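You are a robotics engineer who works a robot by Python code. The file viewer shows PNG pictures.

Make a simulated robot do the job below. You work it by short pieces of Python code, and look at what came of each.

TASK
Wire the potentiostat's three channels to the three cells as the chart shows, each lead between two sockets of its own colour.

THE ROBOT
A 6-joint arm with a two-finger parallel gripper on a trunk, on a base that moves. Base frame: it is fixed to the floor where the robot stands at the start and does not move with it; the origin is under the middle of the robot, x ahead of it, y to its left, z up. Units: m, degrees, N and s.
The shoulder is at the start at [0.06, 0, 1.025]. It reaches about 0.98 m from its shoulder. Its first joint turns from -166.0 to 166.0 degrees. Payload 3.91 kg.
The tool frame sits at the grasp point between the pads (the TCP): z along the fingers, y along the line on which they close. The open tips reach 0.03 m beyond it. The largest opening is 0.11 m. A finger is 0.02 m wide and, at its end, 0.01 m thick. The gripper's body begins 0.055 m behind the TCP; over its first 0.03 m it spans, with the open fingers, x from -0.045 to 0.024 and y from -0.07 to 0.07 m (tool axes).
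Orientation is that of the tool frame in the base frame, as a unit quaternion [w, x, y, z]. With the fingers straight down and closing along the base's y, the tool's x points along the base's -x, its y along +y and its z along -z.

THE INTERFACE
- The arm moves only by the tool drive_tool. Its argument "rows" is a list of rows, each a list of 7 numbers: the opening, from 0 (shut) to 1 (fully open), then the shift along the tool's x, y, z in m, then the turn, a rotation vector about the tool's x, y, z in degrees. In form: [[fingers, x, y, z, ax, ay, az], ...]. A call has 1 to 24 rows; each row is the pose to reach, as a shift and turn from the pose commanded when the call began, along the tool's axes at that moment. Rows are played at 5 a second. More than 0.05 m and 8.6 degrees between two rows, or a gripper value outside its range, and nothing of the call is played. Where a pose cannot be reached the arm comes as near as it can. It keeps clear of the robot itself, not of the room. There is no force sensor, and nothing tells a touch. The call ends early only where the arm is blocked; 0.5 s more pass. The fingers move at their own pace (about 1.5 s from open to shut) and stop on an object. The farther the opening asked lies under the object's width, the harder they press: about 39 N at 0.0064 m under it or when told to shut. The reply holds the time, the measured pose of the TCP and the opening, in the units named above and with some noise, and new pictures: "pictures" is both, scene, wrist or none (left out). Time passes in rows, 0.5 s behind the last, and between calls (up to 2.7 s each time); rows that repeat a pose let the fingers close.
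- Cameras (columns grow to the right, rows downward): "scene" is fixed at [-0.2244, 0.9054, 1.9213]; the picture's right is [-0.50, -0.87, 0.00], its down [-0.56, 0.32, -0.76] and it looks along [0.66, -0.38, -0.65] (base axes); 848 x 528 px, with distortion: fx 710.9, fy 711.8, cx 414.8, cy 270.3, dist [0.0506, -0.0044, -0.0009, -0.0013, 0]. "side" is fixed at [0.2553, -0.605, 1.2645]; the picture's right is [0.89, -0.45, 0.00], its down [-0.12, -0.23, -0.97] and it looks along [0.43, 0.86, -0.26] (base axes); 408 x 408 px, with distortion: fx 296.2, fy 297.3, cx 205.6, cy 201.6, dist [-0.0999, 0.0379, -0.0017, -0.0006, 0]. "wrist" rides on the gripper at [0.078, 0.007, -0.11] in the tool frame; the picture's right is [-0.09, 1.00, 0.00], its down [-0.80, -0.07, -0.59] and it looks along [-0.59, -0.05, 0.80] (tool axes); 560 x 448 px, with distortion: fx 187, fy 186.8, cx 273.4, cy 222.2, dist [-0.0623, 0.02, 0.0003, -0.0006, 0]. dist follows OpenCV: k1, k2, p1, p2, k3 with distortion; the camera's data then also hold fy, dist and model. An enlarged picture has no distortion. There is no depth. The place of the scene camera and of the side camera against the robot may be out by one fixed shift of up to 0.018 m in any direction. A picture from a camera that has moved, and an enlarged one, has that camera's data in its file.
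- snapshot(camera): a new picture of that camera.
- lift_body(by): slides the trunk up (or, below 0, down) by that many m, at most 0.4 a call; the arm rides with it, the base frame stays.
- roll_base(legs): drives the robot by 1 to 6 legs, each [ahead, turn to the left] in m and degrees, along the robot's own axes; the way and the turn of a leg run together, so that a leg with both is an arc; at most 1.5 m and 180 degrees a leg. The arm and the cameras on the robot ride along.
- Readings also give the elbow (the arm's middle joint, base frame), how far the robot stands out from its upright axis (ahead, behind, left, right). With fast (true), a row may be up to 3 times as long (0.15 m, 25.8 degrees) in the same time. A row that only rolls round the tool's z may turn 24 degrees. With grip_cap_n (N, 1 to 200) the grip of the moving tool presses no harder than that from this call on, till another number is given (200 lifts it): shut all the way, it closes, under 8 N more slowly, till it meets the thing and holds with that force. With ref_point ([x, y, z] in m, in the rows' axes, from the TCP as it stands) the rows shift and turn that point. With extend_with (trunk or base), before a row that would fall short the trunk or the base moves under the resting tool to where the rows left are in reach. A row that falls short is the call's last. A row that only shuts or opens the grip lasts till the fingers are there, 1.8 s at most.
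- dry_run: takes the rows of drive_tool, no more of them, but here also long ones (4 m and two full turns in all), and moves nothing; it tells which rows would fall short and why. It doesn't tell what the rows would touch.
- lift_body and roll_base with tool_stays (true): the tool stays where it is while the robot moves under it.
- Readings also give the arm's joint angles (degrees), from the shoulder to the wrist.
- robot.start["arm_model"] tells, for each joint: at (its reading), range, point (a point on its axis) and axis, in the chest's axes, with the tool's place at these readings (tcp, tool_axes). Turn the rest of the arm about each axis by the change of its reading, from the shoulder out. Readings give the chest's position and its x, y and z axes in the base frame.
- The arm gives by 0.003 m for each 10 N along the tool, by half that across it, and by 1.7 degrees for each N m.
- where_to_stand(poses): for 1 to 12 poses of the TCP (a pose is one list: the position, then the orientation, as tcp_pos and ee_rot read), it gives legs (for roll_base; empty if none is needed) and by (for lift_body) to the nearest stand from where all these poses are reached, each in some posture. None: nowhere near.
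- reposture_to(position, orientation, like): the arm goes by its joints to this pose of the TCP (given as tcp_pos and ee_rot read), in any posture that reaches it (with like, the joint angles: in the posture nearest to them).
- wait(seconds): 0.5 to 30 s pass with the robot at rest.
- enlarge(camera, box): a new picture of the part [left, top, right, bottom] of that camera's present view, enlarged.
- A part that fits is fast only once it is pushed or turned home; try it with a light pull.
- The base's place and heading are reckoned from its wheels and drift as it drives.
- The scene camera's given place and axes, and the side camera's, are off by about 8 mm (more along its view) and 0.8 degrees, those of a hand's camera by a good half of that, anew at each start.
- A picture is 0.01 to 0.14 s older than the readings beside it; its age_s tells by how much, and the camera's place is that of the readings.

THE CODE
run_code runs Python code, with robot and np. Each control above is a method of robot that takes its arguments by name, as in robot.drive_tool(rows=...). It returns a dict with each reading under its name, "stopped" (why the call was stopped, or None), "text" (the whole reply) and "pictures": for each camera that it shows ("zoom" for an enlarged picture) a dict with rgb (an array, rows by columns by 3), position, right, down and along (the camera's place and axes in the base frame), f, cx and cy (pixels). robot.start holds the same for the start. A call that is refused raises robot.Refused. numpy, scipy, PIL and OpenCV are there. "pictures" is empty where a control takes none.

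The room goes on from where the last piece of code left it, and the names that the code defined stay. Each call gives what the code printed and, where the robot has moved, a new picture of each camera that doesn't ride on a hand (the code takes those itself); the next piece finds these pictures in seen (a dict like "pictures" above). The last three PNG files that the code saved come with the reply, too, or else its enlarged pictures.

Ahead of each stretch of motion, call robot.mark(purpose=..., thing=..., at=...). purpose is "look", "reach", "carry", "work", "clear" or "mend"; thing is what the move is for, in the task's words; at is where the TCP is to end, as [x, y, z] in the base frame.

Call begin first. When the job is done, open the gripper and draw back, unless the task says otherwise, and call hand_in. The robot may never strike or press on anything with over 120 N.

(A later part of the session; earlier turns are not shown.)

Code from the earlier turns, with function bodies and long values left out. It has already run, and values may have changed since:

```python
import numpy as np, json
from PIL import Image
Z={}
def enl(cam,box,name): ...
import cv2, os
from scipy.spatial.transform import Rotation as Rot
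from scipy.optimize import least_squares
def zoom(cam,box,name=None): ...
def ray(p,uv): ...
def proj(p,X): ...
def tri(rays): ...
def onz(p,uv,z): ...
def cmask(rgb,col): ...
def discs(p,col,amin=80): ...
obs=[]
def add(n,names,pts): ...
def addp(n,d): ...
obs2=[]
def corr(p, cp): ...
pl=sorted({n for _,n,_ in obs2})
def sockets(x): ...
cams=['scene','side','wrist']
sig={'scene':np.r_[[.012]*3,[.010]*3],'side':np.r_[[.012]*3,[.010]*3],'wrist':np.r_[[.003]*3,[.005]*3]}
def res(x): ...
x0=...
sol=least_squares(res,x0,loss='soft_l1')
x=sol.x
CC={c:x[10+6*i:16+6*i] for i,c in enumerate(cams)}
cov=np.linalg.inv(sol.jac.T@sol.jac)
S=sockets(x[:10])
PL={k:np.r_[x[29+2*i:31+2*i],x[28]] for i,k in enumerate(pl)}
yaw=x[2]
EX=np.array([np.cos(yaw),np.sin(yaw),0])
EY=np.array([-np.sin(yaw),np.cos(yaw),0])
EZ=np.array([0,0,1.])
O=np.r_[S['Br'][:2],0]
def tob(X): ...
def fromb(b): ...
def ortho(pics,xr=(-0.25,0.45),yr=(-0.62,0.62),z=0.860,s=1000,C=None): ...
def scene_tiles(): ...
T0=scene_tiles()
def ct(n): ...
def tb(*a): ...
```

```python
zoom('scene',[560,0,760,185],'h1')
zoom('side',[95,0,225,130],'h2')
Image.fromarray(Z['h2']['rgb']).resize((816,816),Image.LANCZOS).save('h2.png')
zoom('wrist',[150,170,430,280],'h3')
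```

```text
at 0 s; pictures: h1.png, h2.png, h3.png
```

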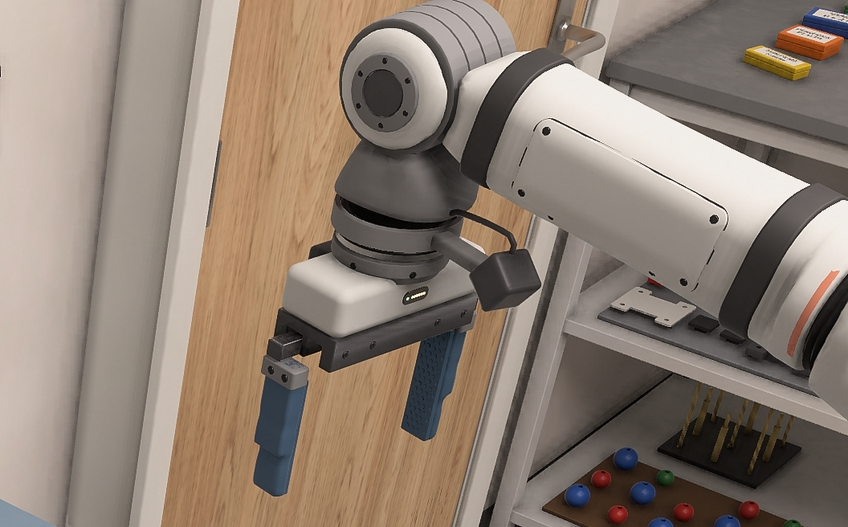

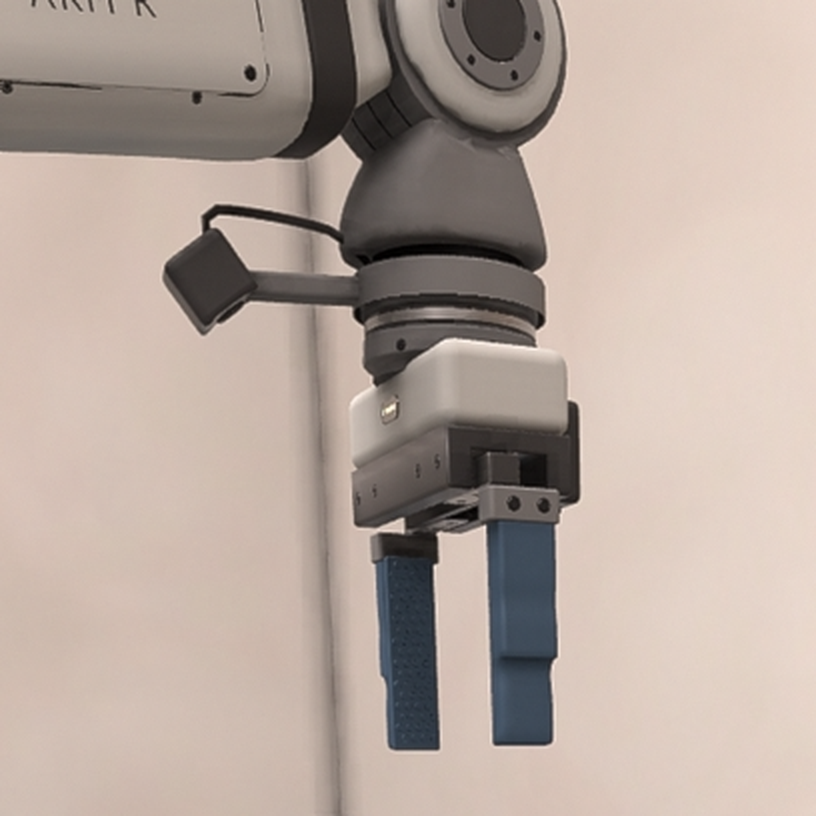

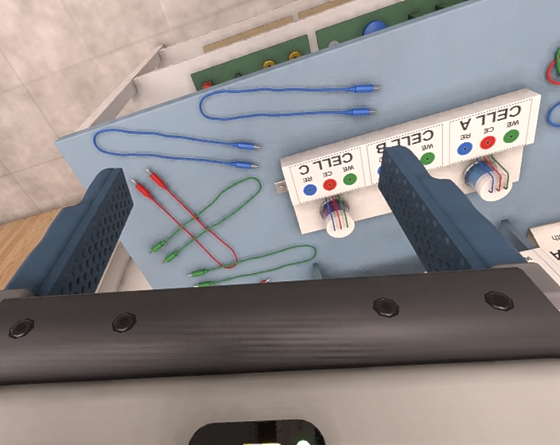

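```python
def q2R(q): return Rot.from_quat([q[1],q[2],q[3],q[0]]).as_matrix()
def R2q(R):
    q=Rot.from_matrix(R).as_quat(); return [float(q[3]),float(q[0]),float(q[1]),float(q[2])]
def boxedges(lo,hi):
    c=np.array([[a,b,d] for a in (lo[0],hi[0]) for b in (lo[1],hi[1]) for d in (lo[2],hi[2])])
    return [(c[i],c[j]) for i in range(8) for j in range(i+1,8) if bin(i^j).count('1')==1]
def handboxes(w):
    h=w/2
    B=[((-.01,h,0.0),(.01,h+.01,.03)),((-.01,-h-.01,0.0),(.01,-h,.03)),
       ((-.01,h,-.055),(.01,h+.016,0)),((-.01,-h-.016,-.055),(.01,-h,0)),
       ((-.03,-.066,-.1),(.024,.066,-.055)),((-.033,-.033,-.2),(.033,.033,-.1)),((.07,-.008,-.14),(.105,.022,-.1))]
    return B
def draw(p,edges,P,R,sc=1,col=(255,255,0),im=None):
    if im is None: im=np.ascontiguousarray(cv2.resize(p['rgb'],None,fx=sc,fy=sc,interpolation=cv2.INTER_CUBIC))
    for a,b in edges:
        uv=(proj(p,np.array([P+R@a,P+R@b]))+0.5)*sc-0.5
        if np.abs(uv).max()<1e4: cv2.line(im,tuple(np.round(uv[0]*16).astype(int).tolist()),tuple(np.round(uv[1]*16).astype(int).tolist()),col,1,cv2.LINE_AA,4)
    return im
P0=np.array(robot.start['tcp_pos']);R0=q2R(robot.start['ee_rot'])
E=[e for b in handboxes(.11) for e in boxedges(*b)]
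Image.fromarray(draw(ct('h1'),E,P0,R0,1)).save('o1.png')
Image.fromarray(draw(ct('h2'),E,P0,R0,2)).save('o2.png')
Image.fromarray(draw(Z['h3'],E[:48],P0,R0,2)).save('o3.png')
pw=robot.start['pictures']['wrist']
for uv in [(255,59),(240,59),(270,57),(205,10),(301,10)]: print(uv,onz(pw,uv,0.25),onz(pw,uv,0.05))
```

```text
(255, 59) [ 0.2882 -0.007   0.25  ] [ 0.2668 -0.0204  0.05  ]
(240, 59) [ 0.2816 -0.079   0.25  ] [ 0.2591 -0.1048  0.05  ]
(270, 57) [0.2871 0.0656 0.25  ] [0.2655 0.0647 0.05  ]
(205, 10) [ 0.1076 -0.1987  0.25  ] [ 0.0552 -0.245   0.05  ]
(301, 10) [0.1433 0.2144 0.25  ] [0.097  0.2391 0.05  ]
at 0 s; pictures: o1.png, o2.png, o3.png
```

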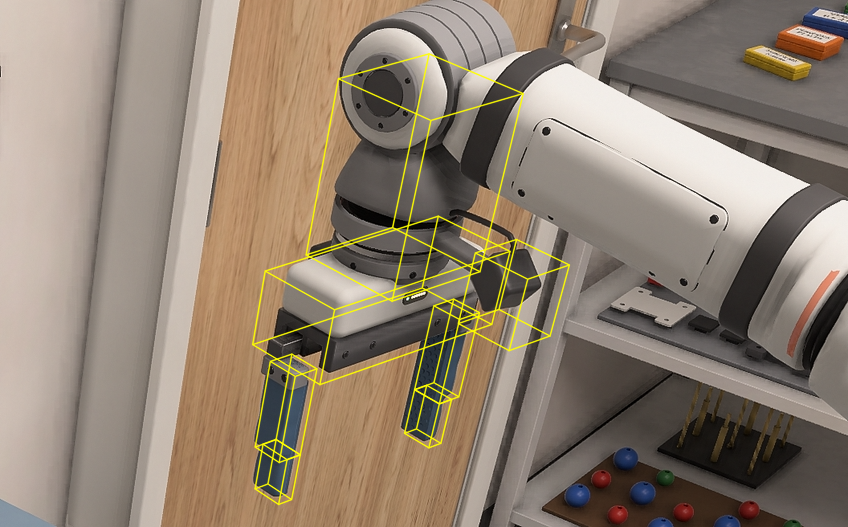

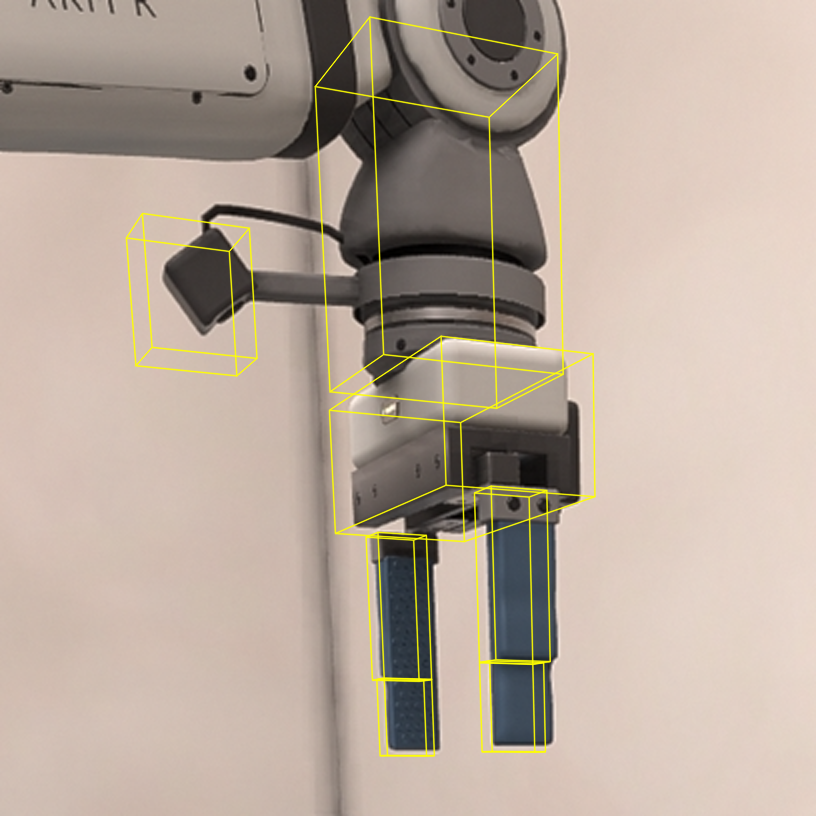

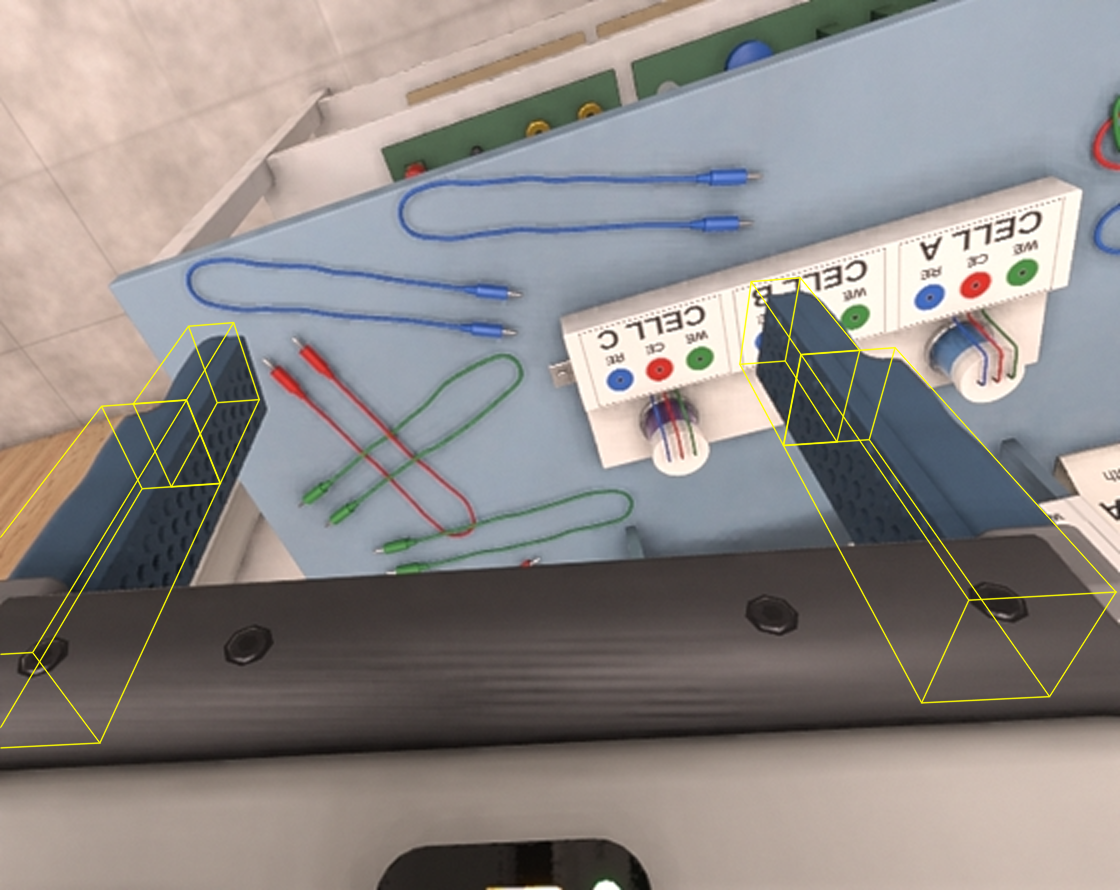

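```python
AM=robot.start['arm_model']; AT=np.array(AM['at']); AP=np.array(AM['point']); AA=np.array(AM['axis']); RNG=np.array(AM['range'])
def fk(q):
    T=np.eye(4); pts=[]
    for i in range(7):
        pts.append(T[:3,:3]@AP[i]+T[:3,3])
        if i==2: continue
        R=Rot.from_rotvec(AA[i]/np.linalg.norm(AA[i])*np.radians(q[i]-AT[i])).as_matrix()
        M=np.eye(4);M[:3,:3]=R;M[:3,3]=AP[i]-R@AP[i];T=T@M
    return T[:3,:3]@np.array(AM['tcp'])+T[:3,3],T[:3,:3]@np.array(AM['tool_axes']).T,np.array(pts)
p_,R_,pts=fk(np.zeros(7)); print(p_,R_,pts)
SH=pts[1]; U0=pts[3]-pts[1]; F0=pts[5]-pts[3]; L1=np.linalg.norm(U0);L2=np.linalg.norm(F0); a1=np.arctan2(U0[0],U0[2]); a2=np.arctan2(F0[0],F0[2]); RT0=np.round(R_)
print(L1,L2,np.degrees([a1,a2]))
def Ry(a): return Rot.from_euler('y',a,degrees=True).as_matrix()
def Rz(a): return Rot.from_euler('z',a,degrees=True).as_matrix()
def Rx(a): return Rot.from_euler('x',a,degrees=True).as_matrix()
def ik(p,R):
    # p,R in chest frame -> list of two wrist branches (q6>0, q6<0) or None
    w=p-0.205*R[:,2]-SH; r=np.hypot(w[0],w[1]); d=np.linalg.norm(w)
    c=(d*d-L1*L1-L2*L2)/(2*L1*L2)
    if abs(c)>1: return None
    e=np.arccos(c); b=np.arctan2(r,w[2])-np.arctan2(L2*np.sin(e),L1+L2*np.cos(e))
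    q1=-np.degrees(np.arctan2(w[1],w[0])); q2=np.degrees(b-a1); q4=np.degrees(e-(a2-a1))
    M=(Rz(-q1)@Ry(q2+q4)).T@R@RT0.T
    out=[]
    for s in (1,-1):
        q6=s*np.degrees(np.arccos(np.clip(M[2,2],-1,1)))
        q5=np.degrees(np.arctan2(s*M[1,2],s*M[0,2])); q7=np.degrees(np.arctan2(s*M[2,1],-s*M[2,0]))
        out.append(np.array([q1,q2,0,q4,q5,q6,q7]))
    return out
qt=np.array([20,30,0,60,40,50,-70.]); p_,R_,_=fk(qt); print(ik(p_,R_))
# plug size and headings
def pz(n,uv,z=0.863): return tob(onz(ct(n),uv,z))
tip=pz('x3',(201,267));fr=pz('x3',(276,231));bk=pz('x3',(418,166));re=pz('x3',(475,141))
print('pin',np.linalg.norm(tip-fr),'body',np.linalg.norm(fr-bk),'relief',np.linalg.norm(bk-re))
tips=dict(left=dict(G1a=(292,58),G1b=(263,98),B1a=(63,249),B1b=(73,308),R1a=(197,416),R1b=(229,475)),
 right=dict(R3a=(100,254),R3b=(155,265),G3a=(366,175),G3b=(407,198),G2a=(501,206),G2b=(557,219),R2a=(729,366),R2b=(712,399)),
 blue=dict(B3a=(263,191),B3b=(296,235),B2a=(54,420),B2b=(94,467)))
AZ={}
for n,d in tips.items():
    for k,uv in d.items():
        v=pz(n,uv)-tob(PL[k]); AZ[k]=np.degrees(np.arctan2(v[1],v[0])); print(k,tob(PL[k]),round(AZ[k]),np.linalg.norm(v))
def plen(n,pts):
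    P=np.array([pz(n,uv,0.858) for uv in pts]); return np.linalg.norm(np.diff(P,axis=0),axis=1).sum()
print('B2',plen('blue',[(141,385),(230,352),(310,318),(370,296),(440,258),(490,246),(525,254),(538,275),(525,298),(470,320),(400,352),(350,370),(270,403),(183,430)]))
print('B3',plen('blue',[(350,170),(480,136),(580,117),(660,89),(705,84),(735,94),(741,115),(715,135),(650,151),(590,167),(470,195),(383,212)]))
print('R1',plen('left',[(303,366),(420,318),(500,275),(600,212),(680,173),(725,166),(760,180),(768,205),(745,230),(680,262),(560,322),(440,374),(336,422)]))
print('R3',plen('right',[(122,210),(160,142),(190,70),(210,47),(240,41),(262,55),(245,95),(215,150),(176,220)]))
print('G3',plen('right',[(314,203),(230,255),(150,305),(90,340),(74,360),(85,377),(115,381),(160,362),(220,320),(290,275),(358,228)]))
```

```text
[ 0.0598 -0.0001  0.9751] [[ 1. -0. -0.]
 [ 0.  1. -0.]
 [ 0.  0.  1.]] [[ 0.0599  0.     -0.1598]
 [ 0.0599 -0.      0.0002]
 [ 0.0599 -0.      0.1201]
 [ 0.0977 -0.      0.4001]
 [ 0.0598 -0.0001  0.5185]
 [ 0.0598 -0.0001  0.7701]
 [ 0.0598 -0.0001  0.8401]]
0.4017092231950866 0.3718833419232435 [ 5.3988 -5.8453]
[array([ 20.0063,  30.0008,   0.    ,  59.9963,  40.0073,  50.0072, -70.0066]), array([  20.0063,   30.0008,    0.    ,   59.9963, -139.9927,  -50.0072,  109.9934])]
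pin 0.013470101395016806 body 0.02556533498956609 relief 0.010288844359827408
G1a [0.1278 0.3193 0.8629] 28 0.023931073368928878
G1b [0.1144 0.3468 0.8629] 23 0.024453352977154605
B1a [0.1129 0.4547 0.8629] 64 0.025545132567475596
B1b [0.0801 0.4694 0.8629] 65 0.026072172181620792
R1a [-0.0047  0.4604  0.8629] 78 0.026546685015703286
R1b [-0.0394  0.4677  0.8629] 80 0.026555090888999395
R3a [ 0.258  -0.2924  0.8629] 119 0.0287739150248098
R3b [ 0.2265 -0.3094  0.8629] 119 0.030358046739984768
G3a [ 0.1864 -0.428   0.8629] -97 0.02438069343034161
G3b [ 0.1499 -0.4269  0.8629] -94 0.0237711003831686
G2a [ 0.0902 -0.4625  0.8629] -67 0.025339789192799028
G2b [ 0.0567 -0.477   0.8629] -68 0.024291111705722512
R2a [-0.0736 -0.4428  0.8629] -166 0.025838169480875615
R2b [-0.0854 -0.4076  0.8629] -162 0.025802196394710184
B3a [-0.0664 -0.2548  0.8629] 65 0.027315100747055922
B3b [-0.0985 -0.2403  0.8629] 68 0.027301462546628838
B2a [-0.0978 -0.0524  0.8629] 76 0.02602864762446749
B2b [-0.1324 -0.0427  0.8629] 75 0.02652455328592243
B2 0.46959444869409
B3 0.46920634715381415
R1 0.4813962219749492
R3 0.46525467070013193
G3 0.488399115086838
at 0 s; pictures: none, as the robot has not moved
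```

```python
RB=np.stack([EX,EY,EZ],1)
ZT=0.8565; RP=0.0063
def dirv(az): return np.array([np.cos(np.radians(az)),np.sin(np.radians(az)),0.])
def frameR(a,up,kind,th):
    s,c=np.sin(np.radians(th)),np.cos(np.radians(th))
    z=a*s-up*c; x=(a*c+up*s)*(1 if kind=='C' else -1)
    return np.stack([x,np.cross(z,x),z],1)
def grasp_pose(c,az,kind,th,gap=0.0015,clear=0.004):
    # c: body centre (bench), returns TCP pose in bench axes
    a=dirv(az); R=frameR(a,EZ,kind,th); s,co=np.sin(np.radians(th)),np.cos(np.radians(th))
    tipc=np.array(c)+a*(0.013-clear-0.01*co)+EZ*(gap+0.01*s-RP)
    return tipc-0.03*R[:,2],R
def ins_pose(sock,kind,th,out=0.0,yawh=0):
    if kind=='C': a=-EZ; up=-dirv(yawh)
    else: a=np.array([1.,0,0]); up=Rx(yawh)@EZ
    R=frameR(a,up,kind,th); s,co=np.sin(np.radians(th)),np.cos(np.radians(th))
    c=np.array(sock)-a*(0.013+out)
    tipc=c+a*(0.013-0.004-0.01*co)+up*(0.0015+0.01*s-RP)
    return tipc-0.03*R[:,2],R
def ikb(P,R,stand):
    x,y,h,z=stand; Rc=Rz(h)
    return ik(Rc.T@(P-np.array([x,y,z])),Rc.T@R)
SB={k:tob(v) for k,v in S.items()}; PB={k:tob(v) for k,v in PL.items()}
def show(stand,plugs,socks):
    print('stand',stand)
    def f(s): return 'none' if s is None else ' | '.join(str(np.round(q[[0,1,3,4,5,6]]).astype(int)) for q in s)
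    for k in plugs:
        print(k,'C',f(ikb(*grasp_pose(PB[k],AZ[k],'C',45),stand)),'   P',f(ikb(*grasp_pose(PB[k],AZ[k],'P',15),stand)))
    for k in socks:
        kind='C' if k[0] in 'ABC' else 'P'
        print(k,f(ikb(*ins_pose(SB[k],kind,45 if kind=='C' else 15),stand)))
RIGHT=['B2a','B3a','R2a','R2b','G2a','G2b','G3a','G3b','R3a','R3b']
print(ins_pose(SB['Br'],'C',45))
for st in [(-0.54,-0.25,0,1.025),(-0.54,-0.25,0,0.85),(-0.54,-0.4,0,0.95)]:
    show(st,RIGHT,['Bg','Bb','Cg','Cb','1g','2g','2b'])
```

```text
(array([-0.0235,  0.    ,  0.9241]), array([[-0.7071, -0.    ,  0.7071],
       [-0.    ,  1.    ,  0.    ],
       [-0.7071,  0.    , -0.7071]]))
stand (-0.54, -0.25, 0, 1.025)
B2a C [ -6  24 139  93  41  24] | [  -6   24  139  -87  -41 -156]    P [-21  20 130  31  25 -82] | [ -21   20  130 -149  -25   98]
B3a C [ 24  27 133  72  48  28] | [  24   27  133 -108  -48 -152]    P [   9   20  130   30   29 -100] | [   9   20  130 -150  -29   80]
R2a C [ 15  45  93 -20  84 -19] | [ 15  45  93 160 -84 161]    P [ 21  31 110 -11  52 153] | [ 21  31 110 169 -52 -27]
R2b C [ 11  43  98 -20  81 -18] | [ 11  43  98 160 -81 162]    P [ 17  28 115 -11  50 153] | [ 17  28 115 169 -50 -27]
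G2a C [  7  38 109 -81  39 -51] | [  7  38 109  99 -39 129]    P [ 16  38  96 -19  38  66] | [  16   38   96  161  -38 -114]
G2b C [  9  35 115 -86  37 -46] | [  9  35 115  94 -37 134]    P [ 18  35 102 -20  35  65] | [  18   35  102  160  -35 -115]
G3a C [  1  58  66 -48  70 -61] | [  1  58  66 132 -70 119]    P [ 10  53  66 -17  61  95] | [ 10  53  66 163 -61 -85]
G3b C [  1  52  79 -51  65 -57] | [  1  52  79 129 -65 123]    P [ 10  47  77 -18  55  95] | [ 10  47  77 162 -55 -85]
R3a C none    P none
R3b C none    P [   9   66   41   12   83 -130] | [   9   66   41 -168  -83   50]
Bg [ -42   25  125 -102   29  136] | [-42  25 125  78 -29 -44]
Bb [ -35   21  132 -117   27  146] | [-35  21 132  63 -27 -34]
Cg [ -27   19  137 -132   26  154] | [-27  19 137  48 -26 -26]
Cb [ -17   17  141 -151   24  165] | [-17  17 141  29 -24 -15]
1g [-34  57  38  -9  73  36] | [ -34   57   38  171  -73 -144]
2g [-25  43  64  -7  59  28] | [ -25   43   64  173  -59 -152]
2b [-20  39  72  -6  55  23] | [ -20   39   72  174  -55 -157]
stand (-0.54, -0.25, 0, 0.85)
B2a C [ -6   1 131  61  49  68] | [  -6    1  131 -119  -49 -112]    P [-21   3 119  16  51 -64] | [ -21    3  119 -164  -51  116]
B3a C [ 24   5 126  54  62  59] | [  24    5  126 -126  -62 -121]    P [  9   3 119  18  56 -83] | [   9    3  119 -162  -56   97]
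R2a C [ 15  32  86 -20 103 -26] | [  15   32   86  160 -103  154]    P [ 21  17 100  -9  76 149] | [ 21  17 100 171 -76 -31]
R2b C [ 11  28  92 -20 100 -25] | [  11   28   92  160 -100  155]    P [ 17  14 105  -9  74 149] | [ 17  14 105 171 -74 -31]
G2a C [  7  22 102 -58  47 -81] | [  7  22 102 122 -47  99]    P [ 16  26  86 -14  59  58] | [  16   26   86  166  -59 -122]
G2b C [  9  18 108 -60  44 -80] | [  9  18 108 120 -44 100]    P [ 18  23  92 -14  57  56] | [  18   23   92  166  -57 -124]
G3a C [  1  47  58 -45  83 -75] | [  1  47  58 135 -83 105]    P [ 10  46  53 -15  81  89] | [ 10  46  53 165 -81 -91]
G3b C [  1  40  72 -46  77 -72] | [  1  40  72 134 -77 108]    P [ 10  38  66 -15  75  88] | [ 10  38  66 165 -75 -92]
R3a C none    P none
R3b C none    P none
Bg [-42   8 116 -58  34  85] | [-42   8 116 122 -34 -95]
Bb [-35   2 122 -58  28  81] | [-35   2 122 122 -28 -99]
Cg [-27  -2 127 -56  23  74] | [ -27   -2  127  124  -23 -106]
Cb [-17  -5 131 -47  16  58] | [ -17   -5  131  133  -16 -122]
1g none
2g [-25  46  33  -6  88  25] | [ -25   46   33  174  -88 -155]
2b [-20  38  46  -5  81  20] | [ -20   38   46  175  -81 -160]
stand (-0.54, -0.4, 0, 0.95)
B2a C [-29  17 129  92  31  51] | [ -29   17  129  -88  -31 -129]    P [-38  20 113  16  36 -49] | [ -38   20  113 -164  -36  131]
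B3a C [  1  13 137  81  40  45] | [   1   13  137  -99  -40 -135]    P [-13  12 125  21  35 -68] | [ -13   12  125 -159  -35  112]
R2a C [  0  36  96 -10  92 -10] | [  0  36  96 170 -92 170]    P [  3  20 113  -5  61 166] | [  3  20 113 175 -61 -14]
R2b C [ -4  35  99  -9  91 -10] | [ -4  35  99 171 -91 170]    P [ -1  18 116  -5  60 167] | [ -1  18 116 175 -60 -13]
G2a C [-10  30 107 -62  51 -58] | [-10  30 107 118 -51 122]    P [  1  29  98 -19  48  79] | [   1   29   98  161  -48 -101]
G2b C [ -9  27 113 -65  50 -55] | [ -9  27 113 115 -50 125]    P [  2  25 104 -19  45  78] | [   2   25  104  161  -45 -102]
G3a C [-11  54  60 -43  84 -60] | [-11  54  60 137 -84 120]    P [ -3  47  66 -16  71 105] | [ -3  47  66 164 -71 -75]
G3b C [-12  48  74 -44  79 -57] | [-12  48  74 136 -79 123]    P [ -3  41  77 -16  65 105] | [ -3  41  77 164 -65 -75]
R3a C none    P none
R3b C none    P [  -3   60   40   13   87 -118] | [  -3   60   40 -167  -87   62]
Bg [-54  29 101 -65  39 103] | [-54  29 101 115 -39 -77]
Bb [-50  23 112 -72  35 108] | [-50  23 112 108 -35 -72]
Cg [-45  19 119 -78  31 111] | [-45  19 119 102 -31 -69]
Cb [-38  14 127 -87  26 116] | [-38  14 127  93 -26 -64]
1g none
2g none
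2b [-31  52  37  -8  79  32] | [ -31   52   37  172  -79 -148]
at 0 s; pictures: none, as the robot has not moved
```

```python
from scipy.interpolate import PchipInterpolator, BSpline
RD=np.diag([-1.,1,-1])
def RR(yaw,t): return Rz(yaw)@Ry(-t)@RD
def sd_box(P,lo,hi):
    lo=np.array(lo);hi=np.array(hi); d=np.abs(P-(lo+hi)/2)-(hi-lo)/2
    return np.linalg.norm(np.maximum(d,0),axis=1)+np.minimum(d.max(1),0)
def sd_cyl(P,c,r,z0,z1):
    d=np.stack([np.hypot(P[:,0]-c[0],P[:,1]-c[1])-r,np.abs(P[:,2]-(z0+z1)/2)-(z1-z0)/2],1)
    return np.linalg.norm(np.maximum(d,0),axis=1)+np.minimum(d.max(1),0)
DONE=[]
def env(P):
    zc=SB['Br'][2]; zp=SB['2r'][2]; xp=SB['2r'][0]
    E={'table':sd_box(P,(-.205,-.545,.5),(.4,.55,ZT)),'block':sd_box(P,(-.056,-.195,.8),(.023,.195,zc)),
       'plate':sd_box(P,(0,-.195,.8),(.11,.195,ZT+.012)),'pot':sd_box(P,(xp,-.195,.8),(.4,.195,zp+.044)),
       'wall':0.41-P[:,0]}
    ch=np.stack([(P[:,0]-.24)*.85-(P[:,2]-ZT)*.53,P[:,1],(P[:,0]-.24)*.53+(P[:,2]-ZT)*.85],1)
    E['chart']=sd_box(ch,(0,.225,0),(.1,.505,.22))
    for y in (-.125,0,.125): E['cell%.1f'%y]=np.minimum(sd_cyl(P,(.071,y),.024,.8,zc+.043),sd_box(P,(.02,y-.012,.8),(.07,y+.012,zc+.043)))
    for k in DONE:
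        s=SB[k]
        E[k]=sd_cyl(P,s,.007,s[2],s[2]+.036) if k[0] in 'ABC' else sd_box(P,s-(.036,.007,.007),s+(0,.007,.007))
    return E
def boxpts(lo,hi,st=0.006):
    g=[np.linspace(a,b,max(2,int((b-a)/st)+1)) for a,b in zip(lo,hi)]
    G=np.stack(np.meshgrid(*g,indexing='ij'),-1).reshape(-1,3)
    return G[(np.isclose(G,lo)|np.isclose(G,hi)).any(1)]
BODY=np.vstack([boxpts((-.045,-.07,-.085),(.024,.07,-.055),.01),boxpts((-.03,-.07,-.1),(.026,.07,-.085),.01),boxpts((-.033,-.033,-.17),(.033,.033,-.1),.015),boxpts((.068,-.008,-.138),(.105,.022,-.1),.012)])
def fingers(w): return np.vstack([boxpts(*b,0.005) for b in handboxes(w)[:4]])
def clear(P,R,w,stand=None,q=None):
    out={}
    for nm,pts in (('fing',fingers(w)),('body',BODY)):
        E=env(P+pts@R.T); k=min(E,key=lambda k:E[k].min()); out[nm]=(round(float(E[k].min()),4),k)
    if q is not None:
        _,_,J=fk(q); J=J@Rz(stand[2]).T+np.array([stand[0],stand[1],stand[3]])
        L=np.vstack([np.linspace(J[3],J[5],10),np.linspace(J[1],J[3],10)])
        E=env(L); k=min(E,key=lambda k:E[k].min()); out['arm']=(round(float(E[k].min()-.065),4),k)
    return out
def okq(q): return all(RNG[i,0]+2<=q[i]<=RNG[i,1]-2 for i in (0,1,3,4,5,6))
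st=(-0.51,-0.30,0,1.025)
def rep(n,P,R,st,w=.026):
    s=ikb(P,R,st)
    print(n,None if s is None else (np.round(s[0][[0,1,3,4,5,6]]).astype(int),okq(s[0])),clear(P,R,w,st,None if s is None else s[0]))
for st in [(-0.51,-0.30,0,1.025)]:
  for k,kind,th in [('B3a','C',45),('B3b','C',45),('B3a','P',15),('B3b','P',15),('R3b','C',35),('R3b','C',40),('R3a','P',10),('G3b','C',45),('G3a','P',15),('G2a','P',15),('R2b','P',15),('G2b','C',45),('R2a','C',45),('B2a','P',15),('B2b','C',45),('B2b','P',15),('B2a','C',45)]:
    rep(k+kind+str(th),*grasp_pose(PB[k],AZ[k],kind,th),st)
  for k,kind,th,yh in [('Cb','C',45,0),('Cb','C',45,-15),('Cb','C',45,-25),('Cr','C',35,-15),('Cg','C',45,-15),('Ag','C',45,0),('Ab','C',45,0),('2b','P',15,0),('2g','P',15,0),('3g','P',15,0)]:
    rep(k+str(yh),*ins_pose(SB[k],kind,th,0,yh),st,.013)
```

```text
B3aC45 (array([ 18,  23, 141,  81,  45,  22]), True) {'fing': (0.0016, 'table'), 'body': (0.037, 'table'), 'arm': (0.1099, 'table')}
B3bC45 (array([ 18,  22, 145,  81,  46,  19]), True) {'fing': (0.0016, 'table'), 'body': (0.037, 'table'), 'arm': (0.1099, 'table')}
B3aP15 (array([  2,  17, 135,  33,  25, -96]), True) {'fing': (0.0016, 'table'), 'body': (0.0732, 'block'), 'arm': (0.1653, 'block')}
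B3bP15 (array([   0,   14,  140,   36,   24, -101]), True) {'fing': (0.0016, 'table'), 'body': (0.0728, 'block'), 'arm': (0.1655, 'block')}
R3bC35 (array([10, 69, 38, 27, 96, 49]), True) {'fing': (0.0016, 'table'), 'body': (0.0512, 'table'), 'arm': (0.0536, 'wall')}
R3bC40 (array([ 11,  74,  31,  30, 102,  50]), True) {'fing': (0.0016, 'table'), 'body': (0.0442, 'table'), 'arm': (0.046, 'wall')}
R3aP10 (array([   2,   61,   49,    9,   75, -124]), True) {'fing': (0.0016, 'table'), 'body': (0.0386, 'pot'), 'arm': (0.067, 'wall')}
G3bC45 (array([ -3,  48,  86, -51,  65, -51]), True) {'fing': (0.0016, 'table'), 'body': (0.037, 'table'), 'arm': (0.0118, 'pot')}
G3aP15 (array([  6,  48,  77, -18,  57, 101]), True) {'fing': (0.0016, 'table'), 'body': (0.0801, 'table'), 'arm': (0.1151, 'pot')}
G2aP15 (array([ 12,  33, 105, -22,  35,  73]), True) {'fing': (0.0016, 'table'), 'body': (0.0801, 'table'), 'arm': (0.1662, 'table')}
R2bP15 (array([ 12,  24, 123, -10,  47, 158]), True) {'fing': (0.0016, 'table'), 'body': (0.0801, 'table'), 'arm': (0.1662, 'table')}
G2bC45 (array([  3,  32, 121, -86,  40, -40]), True) {'fing': (0.0016, 'table'), 'body': (0.037, 'table'), 'arm': (0.1098, 'table')}
R2aC45 (array([ 11,  41, 102, -17,  80, -15]), True) {'fing': (0.0016, 'table'), 'body': (0.037, 'table'), 'arm': (0.1098, 'table')}
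B2aP15 (array([-29,  19, 131,  30,  22, -73]), True) {'fing': (0.0016, 'table'), 'body': (0.0448, 'block'), 'arm': (0.1377, 'cell-0.1')}
B2bC45 (array([-20,  21, 147, 113,  39,  16]), False) {'fing': (0.0016, 'table'), 'body': (0.0316, 'block'), 'arm': (0.1099, 'table')}
B2bP15 (array([-33,  17, 135,  31,  19, -71]), True) {'fing': (0.0016, 'table'), 'body': (0.0494, 'block'), 'arm': (0.1516, 'block')}
B2aC45 (array([-16,  23, 142, 105,  39,  21]), True) {'fing': (0.0016, 'table'), 'body': (0.0017, 'block'), 'arm': (0.098, 'block')}
Cb0 (array([ -27,   16,  143, -136,   27,  159]), True) {'fing': (0.004, 'block'), 'body': (0.059, 'block'), 'arm': (0.1449, 'block')}
Cb-15 (array([ -33,   18,  138, -106,   33,  147]), True) {'fing': (0.004, 'block'), 'body': (0.0543, 'block'), 'arm': (0.1418, 'block')}
Cb-25 (array([-36,  20, 134, -91,  38, 143]), True) {'fing': (0.004, 'block'), 'body': (0.0542, 'block'), 'arm': (0.1369, 'block')}
Cr-15 (array([ -41,   23,  138, -111,   46,  159]), True) {'fing': (0.004, 'block'), 'body': (0.036, 'table'), 'arm': (0.1172, 'table')}
Cg-15 (array([-41,  22, 132, -93,  36, 141]), True) {'fing': (0.004, 'block'), 'body': (0.0543, 'block'), 'arm': (0.1418, 'block')}
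Ag0 (array([-58,  36, 103, -73,  39, 118]), True) {'fing': (0.004, 'block'), 'body': (0.059, 'block'), 'arm': (0.1448, 'block')}
Ab0 (array([-54,  31, 114, -83,  35, 126]), True) {'fing': (0.004, 'block'), 'body': (0.059, 'block'), 'arm': (0.1448, 'block')}
2b0 (array([-25,  38,  74,  -8,  55,  29]), True) {'fing': (0.004, 'pot'), 'body': (0.044, 'pot'), 'arm': (0.1305, 'pot')}
2g0 (array([-30,  43,  65,  -9,  59,  34]), True) {'fing': (0.004, 'pot'), 'body': (0.044, 'pot'), 'arm': (0.1305, 'pot')}
3g0 (array([-20,  35,  80,  -6,  52,  23]), True) {'fing': (0.004, 'pot'), 'body': (0.044, 'pot'), 'arm': (0.1305, 'pot')}
at 0 s; pictures: none, as the robot has not moved
```

```python
def arcs(p0,h0,legs):
    p=np.array(p0,float);h=np.radians(h0);tr=[]
    for a,t in legs:
        for i in range(50):
            h+=np.radians(t)/100;p=p+a/50*np.array([np.cos(h),np.sin(h)]);h+=np.radians(t)/100;tr.append((*p,np.degrees(h)))
    return np.array(tr)
p0=tob([-0.0001,0.0021,0])[:2];h0=-np.degrees(yaw)
def f(v):
    legs=[[v[0],v[1]],[v[2],-h0-v[1]]]; e=arcs(p0,h0,legs)[-1]
    return [e[0]+0.52,e[1]+0.305,(v[0]-v[2])*0.1]
v=least_squares(f,[.15,-45,.15]).x; legs=[[round(v[0],4),round(v[1],2)],[round(v[2],4),round(-h0-v[1],2)]]
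tr=arcs(p0,h0,legs); print(legs,tr[-1])
print(max(t[0]+0.12+0.16*(abs(np.cos(np.radians(t[2])))+abs(np.sin(np.radians(t[2])))) for t in tr))
# keep the start wrist pictures for calibration
W0=[zoom('wrist',[290,165,383,240]),zoom('wrist',[345,150,438,225])]
FING0=[zoom('wrist',[150,185,243,260]),zoom('wrist',[325,180,418,255])]
HS0=[zoom('scene',[580,90,721,178]),zoom('side',[135,60,203,128])]
robot.mark(purpose='reach',thing='blue lead',at=fromb(grasp_pose(PB['B3a'],AZ['B3a'],'C',45)[0]).round(3).tolist())
r=robot.roll_base(legs=legs); print(r['text'])
```

```text
[[np.float64(0.1547), np.float64(-50.71)], [np.float64(0.1547), np.float64(64.01)]] [-0.52   -0.305   0.0021]
-0.2385700246209486
time: 5.9
tcp_pos: [0.7479, 0.0541, 1.3047]
ee_rot: [0.0, -0.115, 0.993, 0.001]
grip_width: 0.1099
joint angles: [-8.4, 5.3, 0.0, 76.5, 0.1, 98.2, 8.4]
elbow: [0.4127, -0.0799, 1.4182]
trunk travel left (down, up): [-0.45, 0.16]
robot x, y, heading: [0.288, -0.1243, 13.1]
stands out: [0.536, 0.26, 0.263, 0.263]
chest position: [0.286, -0.1217, 1.0252]
chest axes: [[0.973, 0.2309, -0.0001], [-0.2309, 0.973, -0.0002], [0.0, 0.0002, 1.0]]
at 6 s; pictures: scene, side, 038_zoom.png, 039_zoom.png, 040_zoom.png
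```

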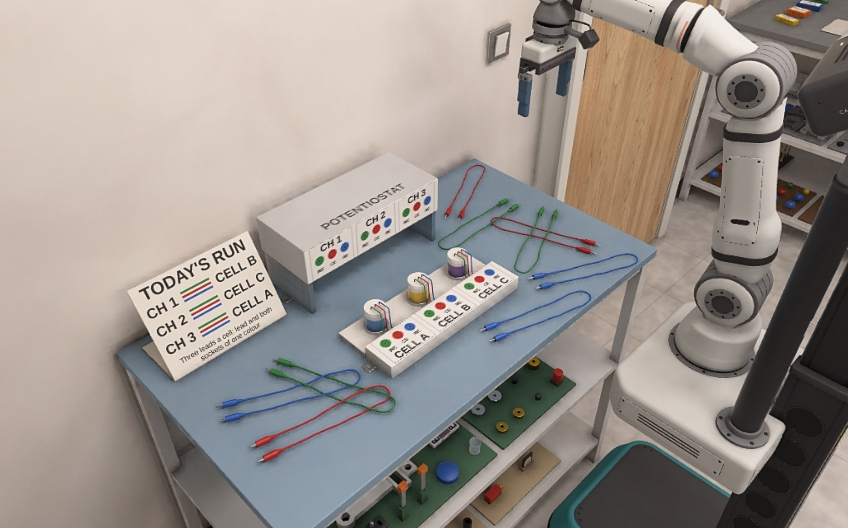

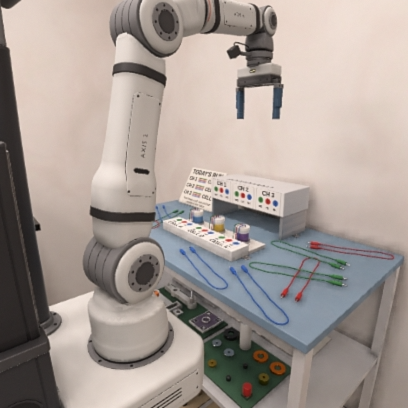

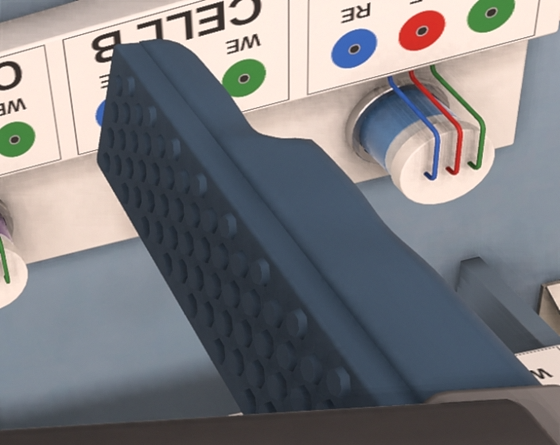

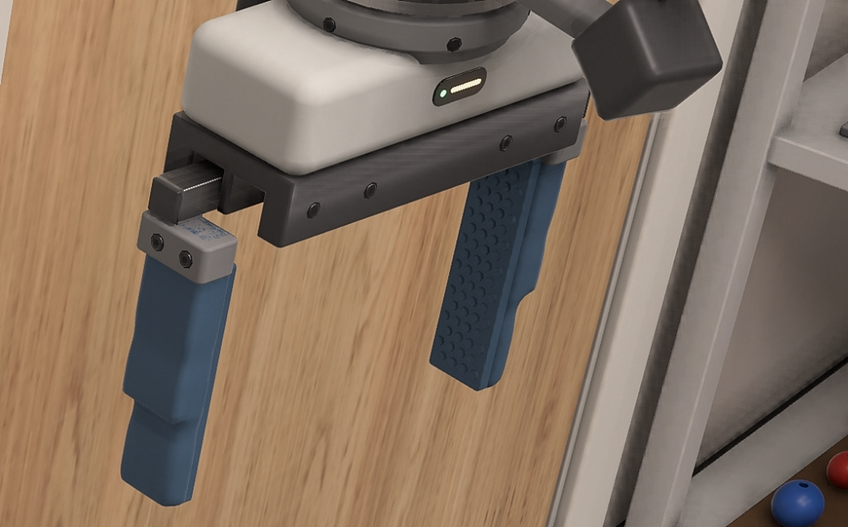

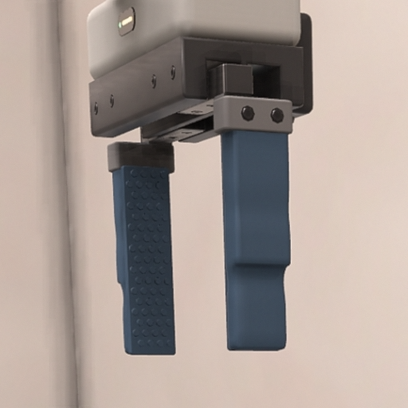

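```python
LAST=r
STAND=1
def wfull():
    p=robot.snapshot(camera='wrist')['pictures']['wrist']; p['cam']='wrist'; return p
pw=wfull(); Image.fromarray(pw['rgb']).resize((1120,896),Image.LANCZOS).save('w.png')
FING1=[zoom('wrist',[150,185,243,260],'f1a'),zoom('wrist',[325,180,418,255],'f1b')]
print({k:v for k,v in pw.items() if k!='rgb'})
```

```text
{'position': array([0.6682, 0.0436, 1.4147]), 'right': array([-0.1458,  0.9893,  0.0016]), 'down': array([0.7961, 0.1164, 0.5938]), 'along': array([ 0.5874,  0.0878, -0.8046]), 'f': 187.0, 'cx': 273.4, 'cy': 222.2, 'fy': 186.8, 'dist': array([-0.0623,  0.02  ,  0.0003, -0.0006,  0.    ]), 'model': 'radial', 'age_s': 0.039, 'cam': 'wrist'}
at 6 s; pictures: w.png, f1a.png, f1b.png
```

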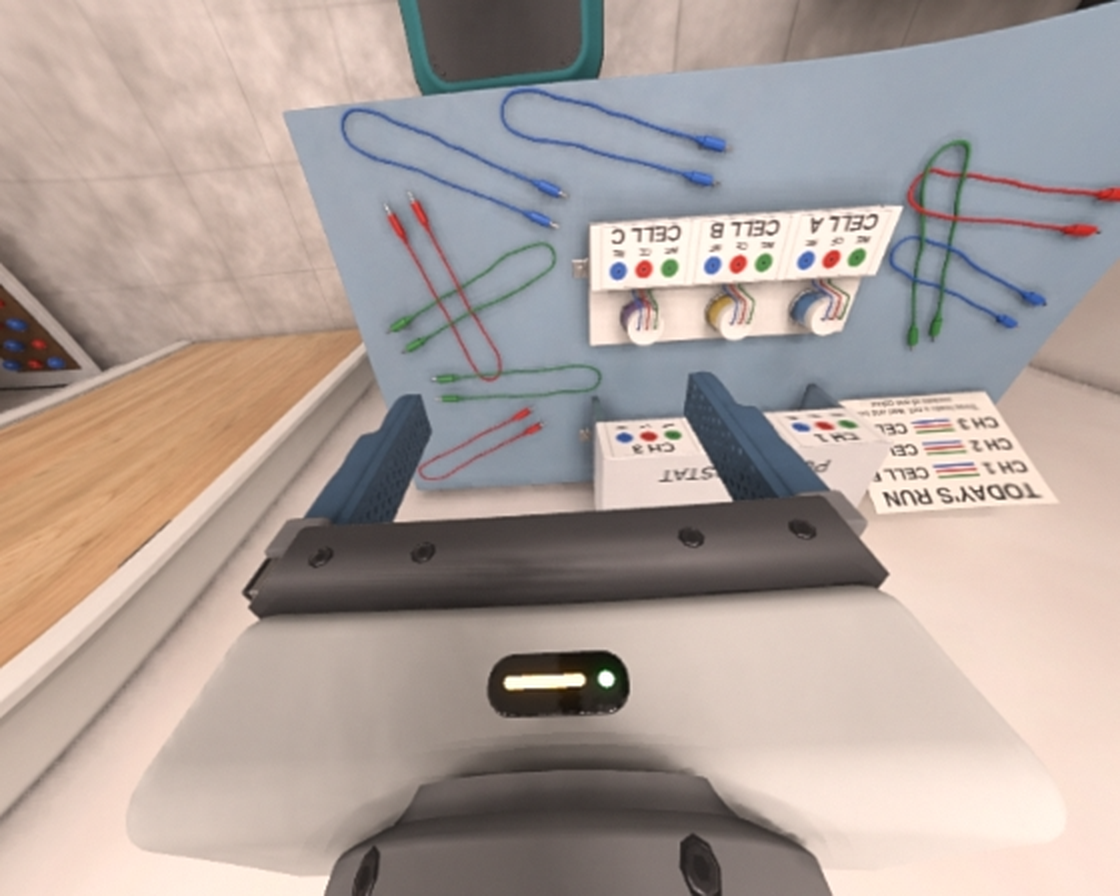

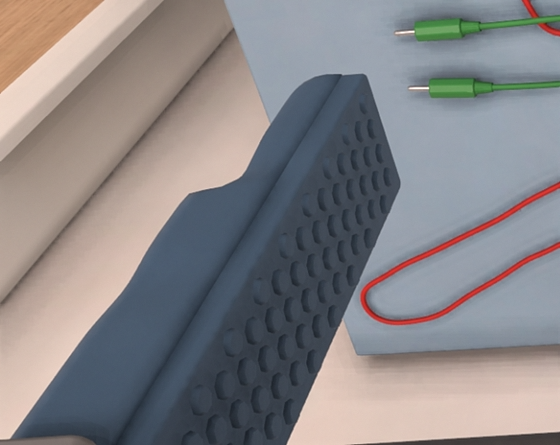

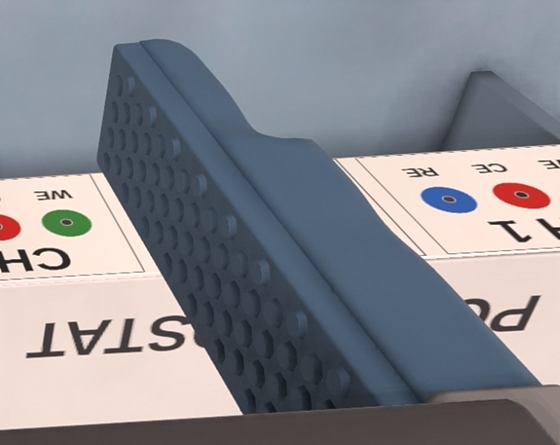

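```python
def camR(p):
    R=np.stack([p['right'],p['down'],p['along']],1); U,_,Vt=np.linalg.svd(R); return U@Vt
# model: stands: bench = Rz(-yaw)(X-O)
M=dict(st={0:np.r_[O[:2],yaw],1:np.r_[O[:2],yaw]},geo=np.array([0.0337,0.1239,0.8918,0.198,0.0,0.9904]),
       cam={k:v.copy() for k,v in CC.items()},fin=np.array([0.0095,0.0298,0.0]),zp=0.8629)
def socks(g):
    out={}
    for i,a in enumerate('ABC'):
        for j,c in enumerate('grb'):
            y=(1-i)*g[1]+(1-j)*g[0]
            out[a+c]=np.array([0,y,g[2]]); out['123'[i]+c]=np.array([g[3],y+g[4],g[5]])
    return out
def stR(s): c,n=np.cos(s[2]),np.sin(s[2]); return np.array([[c,-n,0],[n,c,0],[0,0,1.]])
def w2b(P,R=None,stand=None):
    s=M['st'][STAND if stand is None else stand]; Q=stR(s); Pb=Q.T@(np.array(P)-np.r_[s[:2],0])
    return Pb if R is None else (Pb,Q.T@R)
def b2w(P,R=None):
    s=M['st'][STAND]; Q=stR(s); Pw=Q@np.array(P)+np.r_[s[:2],0]
    return Pw if R is None else (Pw,Q@R)
def bcam(p,dv=None):
    "picture with corrected camera pose in the bench frame"
    cp=M['cam'][p['cam']]; R=camR(p); pos=p['position']+R@cp[:3]; R=R@Rot.from_rotvec(cp[3:]).as_matrix()
    if dv is not None: pos=pos+R@dv[:3]; R=R@Rot.from_rotvec(dv[3:]).as_matrix()
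    pos,R=w2b(pos,R,p.get('stand',0) if p['cam']=='wrist' else 0)
    q=dict(p);q['position']=pos;q['right'],q['down'],q['along']=R.T; return q
def zoom(cam,box,name=None):
    W,H={'wrist':(560,448),'scene':(848,528),'side':(408,408)}[cam]
    l,t,r_,b=[float(v) for v in box]; l=max(l,0);t=max(t,0);r_=min(r_,W);b=min(b,H)
    p=robot.enlarge(camera=cam,box=[l,t,r_,b])['pictures']['zoom']; p['cam']=cam; p['stand']=STAND
    if name: Z[name]=p; Image.fromarray(p['rgb']).save(name+'.png')
    return p
def full(cam):
    p=robot.snapshot(camera=cam)['pictures'][cam]; p['cam']=cam; p['stand']=STAND; return p
def zoom_at(fp,pts,mag=6,name=None,pad=4):
    W,H=fp['rgb'].shape[1],fp['rgb'].shape[0]
    uv=np.atleast_2d(proj(bcam(fp),np.array(pts))); lo=uv.min(0)-pad;hi=uv.max(0)+pad
    c=(lo+hi)/2; s=max((hi-lo)[0]/W,(hi-lo)[1]/H,1/mag); s=min(s,1); hw=np.array([W,H])*s/2
    c=np.clip(c,hw,np.array([W,H])-hw)
    return zoom(fp['cam'],[*(c-hw),*(c+hw)],name)
def chroma(im,col):
    a=im.astype(np.float32);R,G,B=a[...,0],a[...,1],a[...,2];s=R+G+B+15
    return {'g':(G-np.maximum(R,B))/s,'r':(R-np.maximum(G,B))/s,'b':(B-np.maximum(R,G)*1.0)/s}[col]
RDISC=0.0122
def disc_meas(p,k,search=0.012,dbg=False):
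    q=bcam(p); c0=SB[k]; e1,e2=(np.array([1.,0,0]),np.array([0,1.,0])) if k[0] in 'ABC' else (np.array([0,0,1.]),np.array([0,1.,0]))
    h,w=p['rgb'].shape[:2]
    def samp(Pts):
        uv=proj(q,Pts.reshape(-1,3)).reshape(Pts.shape[:-1]+(2,)).astype(np.float32)
        return cv2.remap(p['rgb'].astype(np.float32),uv[...,0],uv[...,1],cv2.INTER_LINEAR,borderValue=(0,0,0))
    g=np.arange(-search-0.015,search+0.015,0.0005); A,B=np.meshgrid(g,g,indexing='ij')
    ch=chroma(samp(c0+A[...,None]*e1+B[...,None]*e2),k[1])>0.1
    gg=np.arange(-30,31)*0.0005; rr=np.hypot(*np.meshgrid(gg,gg)); ker=(rr<RDISC)*1.0-((rr>RDISC)&(rr<0.015))*1.0
    sc=cv2.filter2D(ch.astype(np.float32),-1,ker.astype(np.float32),borderType=cv2.BORDER_CONSTANT); sc[np.hypot(A,B)>search]=-1
    i=np.unravel_index(sc.argmax(),sc.shape); c=np.array([A[i],B[i]])
    if sc.max()<300: return None
    for it in range(2):
        an=np.radians(np.arange(0,360,3)); rs=np.arange(RDISC-.0025,RDISC+.0025,0.00005)
        D=np.stack([np.cos(an),np.sin(an)],1); XY=c+D[:,None,:]*rs[None,:,None]
        im=samp(c0+XY[...,:1]*e1+XY[...,1:]*e2); ch=chroma(im,k[1]); lum=im.sum(2) if k[1]!='r' else im[...,1]+im[...,2]
        pts=[]
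        for j in range(len(an)):
            li,lo=lum[j,:12].mean(),lum[j,-12:].mean()
            if ch[j,:12].mean()>0.1 and abs(ch[j,-12:].mean())<0.075 and lo>li*1.35:
                fr=np.clip((lo-lum[j])/(lo-li),0,1); pts.append(c+D[j]*(rs[0]+fr.sum()*0.00005))
        if len(pts)<45: return None
        pts=np.array(pts)
        s=least_squares(lambda v:(np.hypot(*(pts-v[:2]).T)-v[2])*1e4,np.r_[c,RDISC],loss='cauchy',x_scale=1e-3); c=s.x[:2]
    inl=np.abs(s.fun)<2.0
    if inl.sum()<60 or abs(s.x[2]-RDISC)>0.0012: return None
    uv=proj(q,c0+c[0]*e1+c[1]*e2)
    return dict(k=k,xy=np.array([(uv[0]-p['cx'])/p['f'],(uv[1]-p['cy'])/p['f']]),sig=(0.25 if inl.sum()>100 else 0.6)/p['f'],off=c,rad=s.x[2],n=int(inl.sum()))
VIEWS=[]
def add_view(pics,search=0.012,verbose=True,keys=None):
    ms={}
    for p in pics:
        q=bcam(p); h,w=p['rgb'].shape[:2]
        for k in (keys or SB):
            d=SB[k]-q['position']; nrm=np.array([0,0,1.]) if k[0] in 'ABC' else np.array([-1.,0,0])
            if d@q['along']<0.03 or -d@nrm/np.linalg.norm(d)<0.2: continue
            uv=proj(q,SB[k])
            if not(0<uv[0]<w and 0<uv[1]<h): continue
            m=disc_meas(p,k,search)
            if m and (k not in ms or m['sig']<ms[k]['sig']): ms[k]=m
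    if verbose: print(' '.join('%s(%.1f,%.1f r%.1f n%d)'%(k,*(m['off']*1e3),m['rad']*1e3,m['n']) for k,m in ms.items()))
    p=pics[0]; v=dict(cam=p['cam'],stand=p.get('stand',0),pos=np.array(p['position']),R=camR(p),ms=ms,dv=np.zeros(6))
    if ms: VIEWS.append(v)
    return v
def wrist_view(fp=None,groups='ABC123',search=0.012,verbose=True):
    fp=fp or full('wrist'); q=bcam(fp); pics=[]
    for a in groups:
        pts=[SB[a+c]+d for c in 'grb' for d in np.vstack([np.eye(3),-np.eye(3)])*0.016]
        pts=[x for x in pts if (x-q['position'])@q['along']/np.linalg.norm(x-q['position'])>0.5]
        if len(pts)<6: continue
        uv=proj(q,np.array(pts)); ok=(uv[:,0]>0)&(uv[:,0]<560)&(uv[:,1]>0)&(uv[:,1]<300)
        if ok.sum()<4: continue
        pics.append(zoom_at(fp,np.array(pts)[ok]))
    return add_view(pics,search,verbose) if pics else None
for n in ['pot6','cellAB6','cellBC6','s_pot','s_cell','w_cells']: Z[n]['stand']=0
for p in W0: p['stand']=0
add_view([Z['pot6'],Z['cellAB6'],Z['cellBC6']]); add_view([Z['s_pot'],Z['s_cell']]); add_view(W0+[Z['w_cells']])
v=wrist_view()
Image.fromarray(np.hstack([cv2.resize(Z['f1a']['rgb'][50:210,320:430],None,fx=4,fy=4,interpolation=cv2.INTER_CUBIC),cv2.resize(Z['f1b']['rgb'][25:185,70:180],None,fx=4,fy=4,interpolation=cv2.INTER_CUBIC)])).save('o.png')
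```

```text
1g(-0.1,-0.0 r11.5 n120) 1r(-0.1,-0.0 r11.5 n120) 1b(-0.1,-0.0 r11.5 n120) 2g(-0.1,-0.0 r11.5 n120) 2r(-0.1,-0.0 r11.5 n120) 2b(-0.1,-0.0 r11.5 n119) 3g(-0.1,-0.1 r11.5 n120) 3r(-0.1,-0.1 r11.5 n120) 3b(-0.1,-0.1 r11.5 n120) Ag(0.1,-0.0 r11.5 n120) Ar(0.1,-0.0 r11.5 n120) Ab(0.1,-0.0 r11.5 n120) Bg(0.1,-0.1 r11.5 n120) Br(0.1,-0.1 r11.5 n120) Bb(0.1,-0.1 r11.5 n120) Cg(0.0,-0.0 r11.5 n120) Cr(0.0,-0.0 r11.5 n120) Cb(0.0,-0.0 r11.5 n120)
Bb(-0.1,0.2 r11.6 n62) Cg(0.1,-0.0 r11.4 n105) Cr(0.1,0.2 r11.4 n110) 1g(0.0,0.1 r11.4 n120) 1r(-0.0,0.1 r11.3 n120) 1b(-0.0,0.1 r11.3 n120) 2g(-0.0,0.1 r11.3 n120) 2r(-0.0,0.1 r11.3 n120) 2b(-0.0,0.0 r11.3 n120) 3g(-0.0,0.0 r11.4 n120) 3r(-0.0,0.0 r11.3 n120) 3b(-0.0,0.0 r11.4 n120) Ar(-0.1,0.1 r11.6 n68) Ab(0.2,0.1 r11.4 n74) Bg(0.2,0.3 r11.4 n78) Br(0.1,0.1 r11.5 n88) Cb(0.0,-0.0 r11.4 n99)
Bg(0.2,-0.0 r11.4 n91) Cg(0.4,0.1 r11.5 n120) Cr(0.4,0.1 r11.4 n120) Cb(0.4,0.1 r11.4 n120) Ag(0.1,-0.3 r11.4 n120) Ar(0.1,-0.2 r11.4 n120) Ab(0.2,-0.0 r11.4 n120)
Ag(9.8,-5.0 r11.4 n120) Ar(9.5,-4.9 r11.4 n120) Ab(9.3,-4.8 r11.4 n120) Bg(8.8,-4.7 r11.4 n120) Br(8.6,-4.6 r11.4 n120) Bb(8.3,-4.5 r11.5 n120) Cg(7.9,-4.4 r11.5 n120) Cr(7.6,-4.4 r11.4 n120) Cb(7.3,-4.4 r11.5 n120) 3g(10.5,-9.4 r11.1 n120) 3r(10.2,-8.5 r11.1 n119) 3b(9.9,-7.6 r11.1 n117)
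at 6 s; pictures: o.png
```

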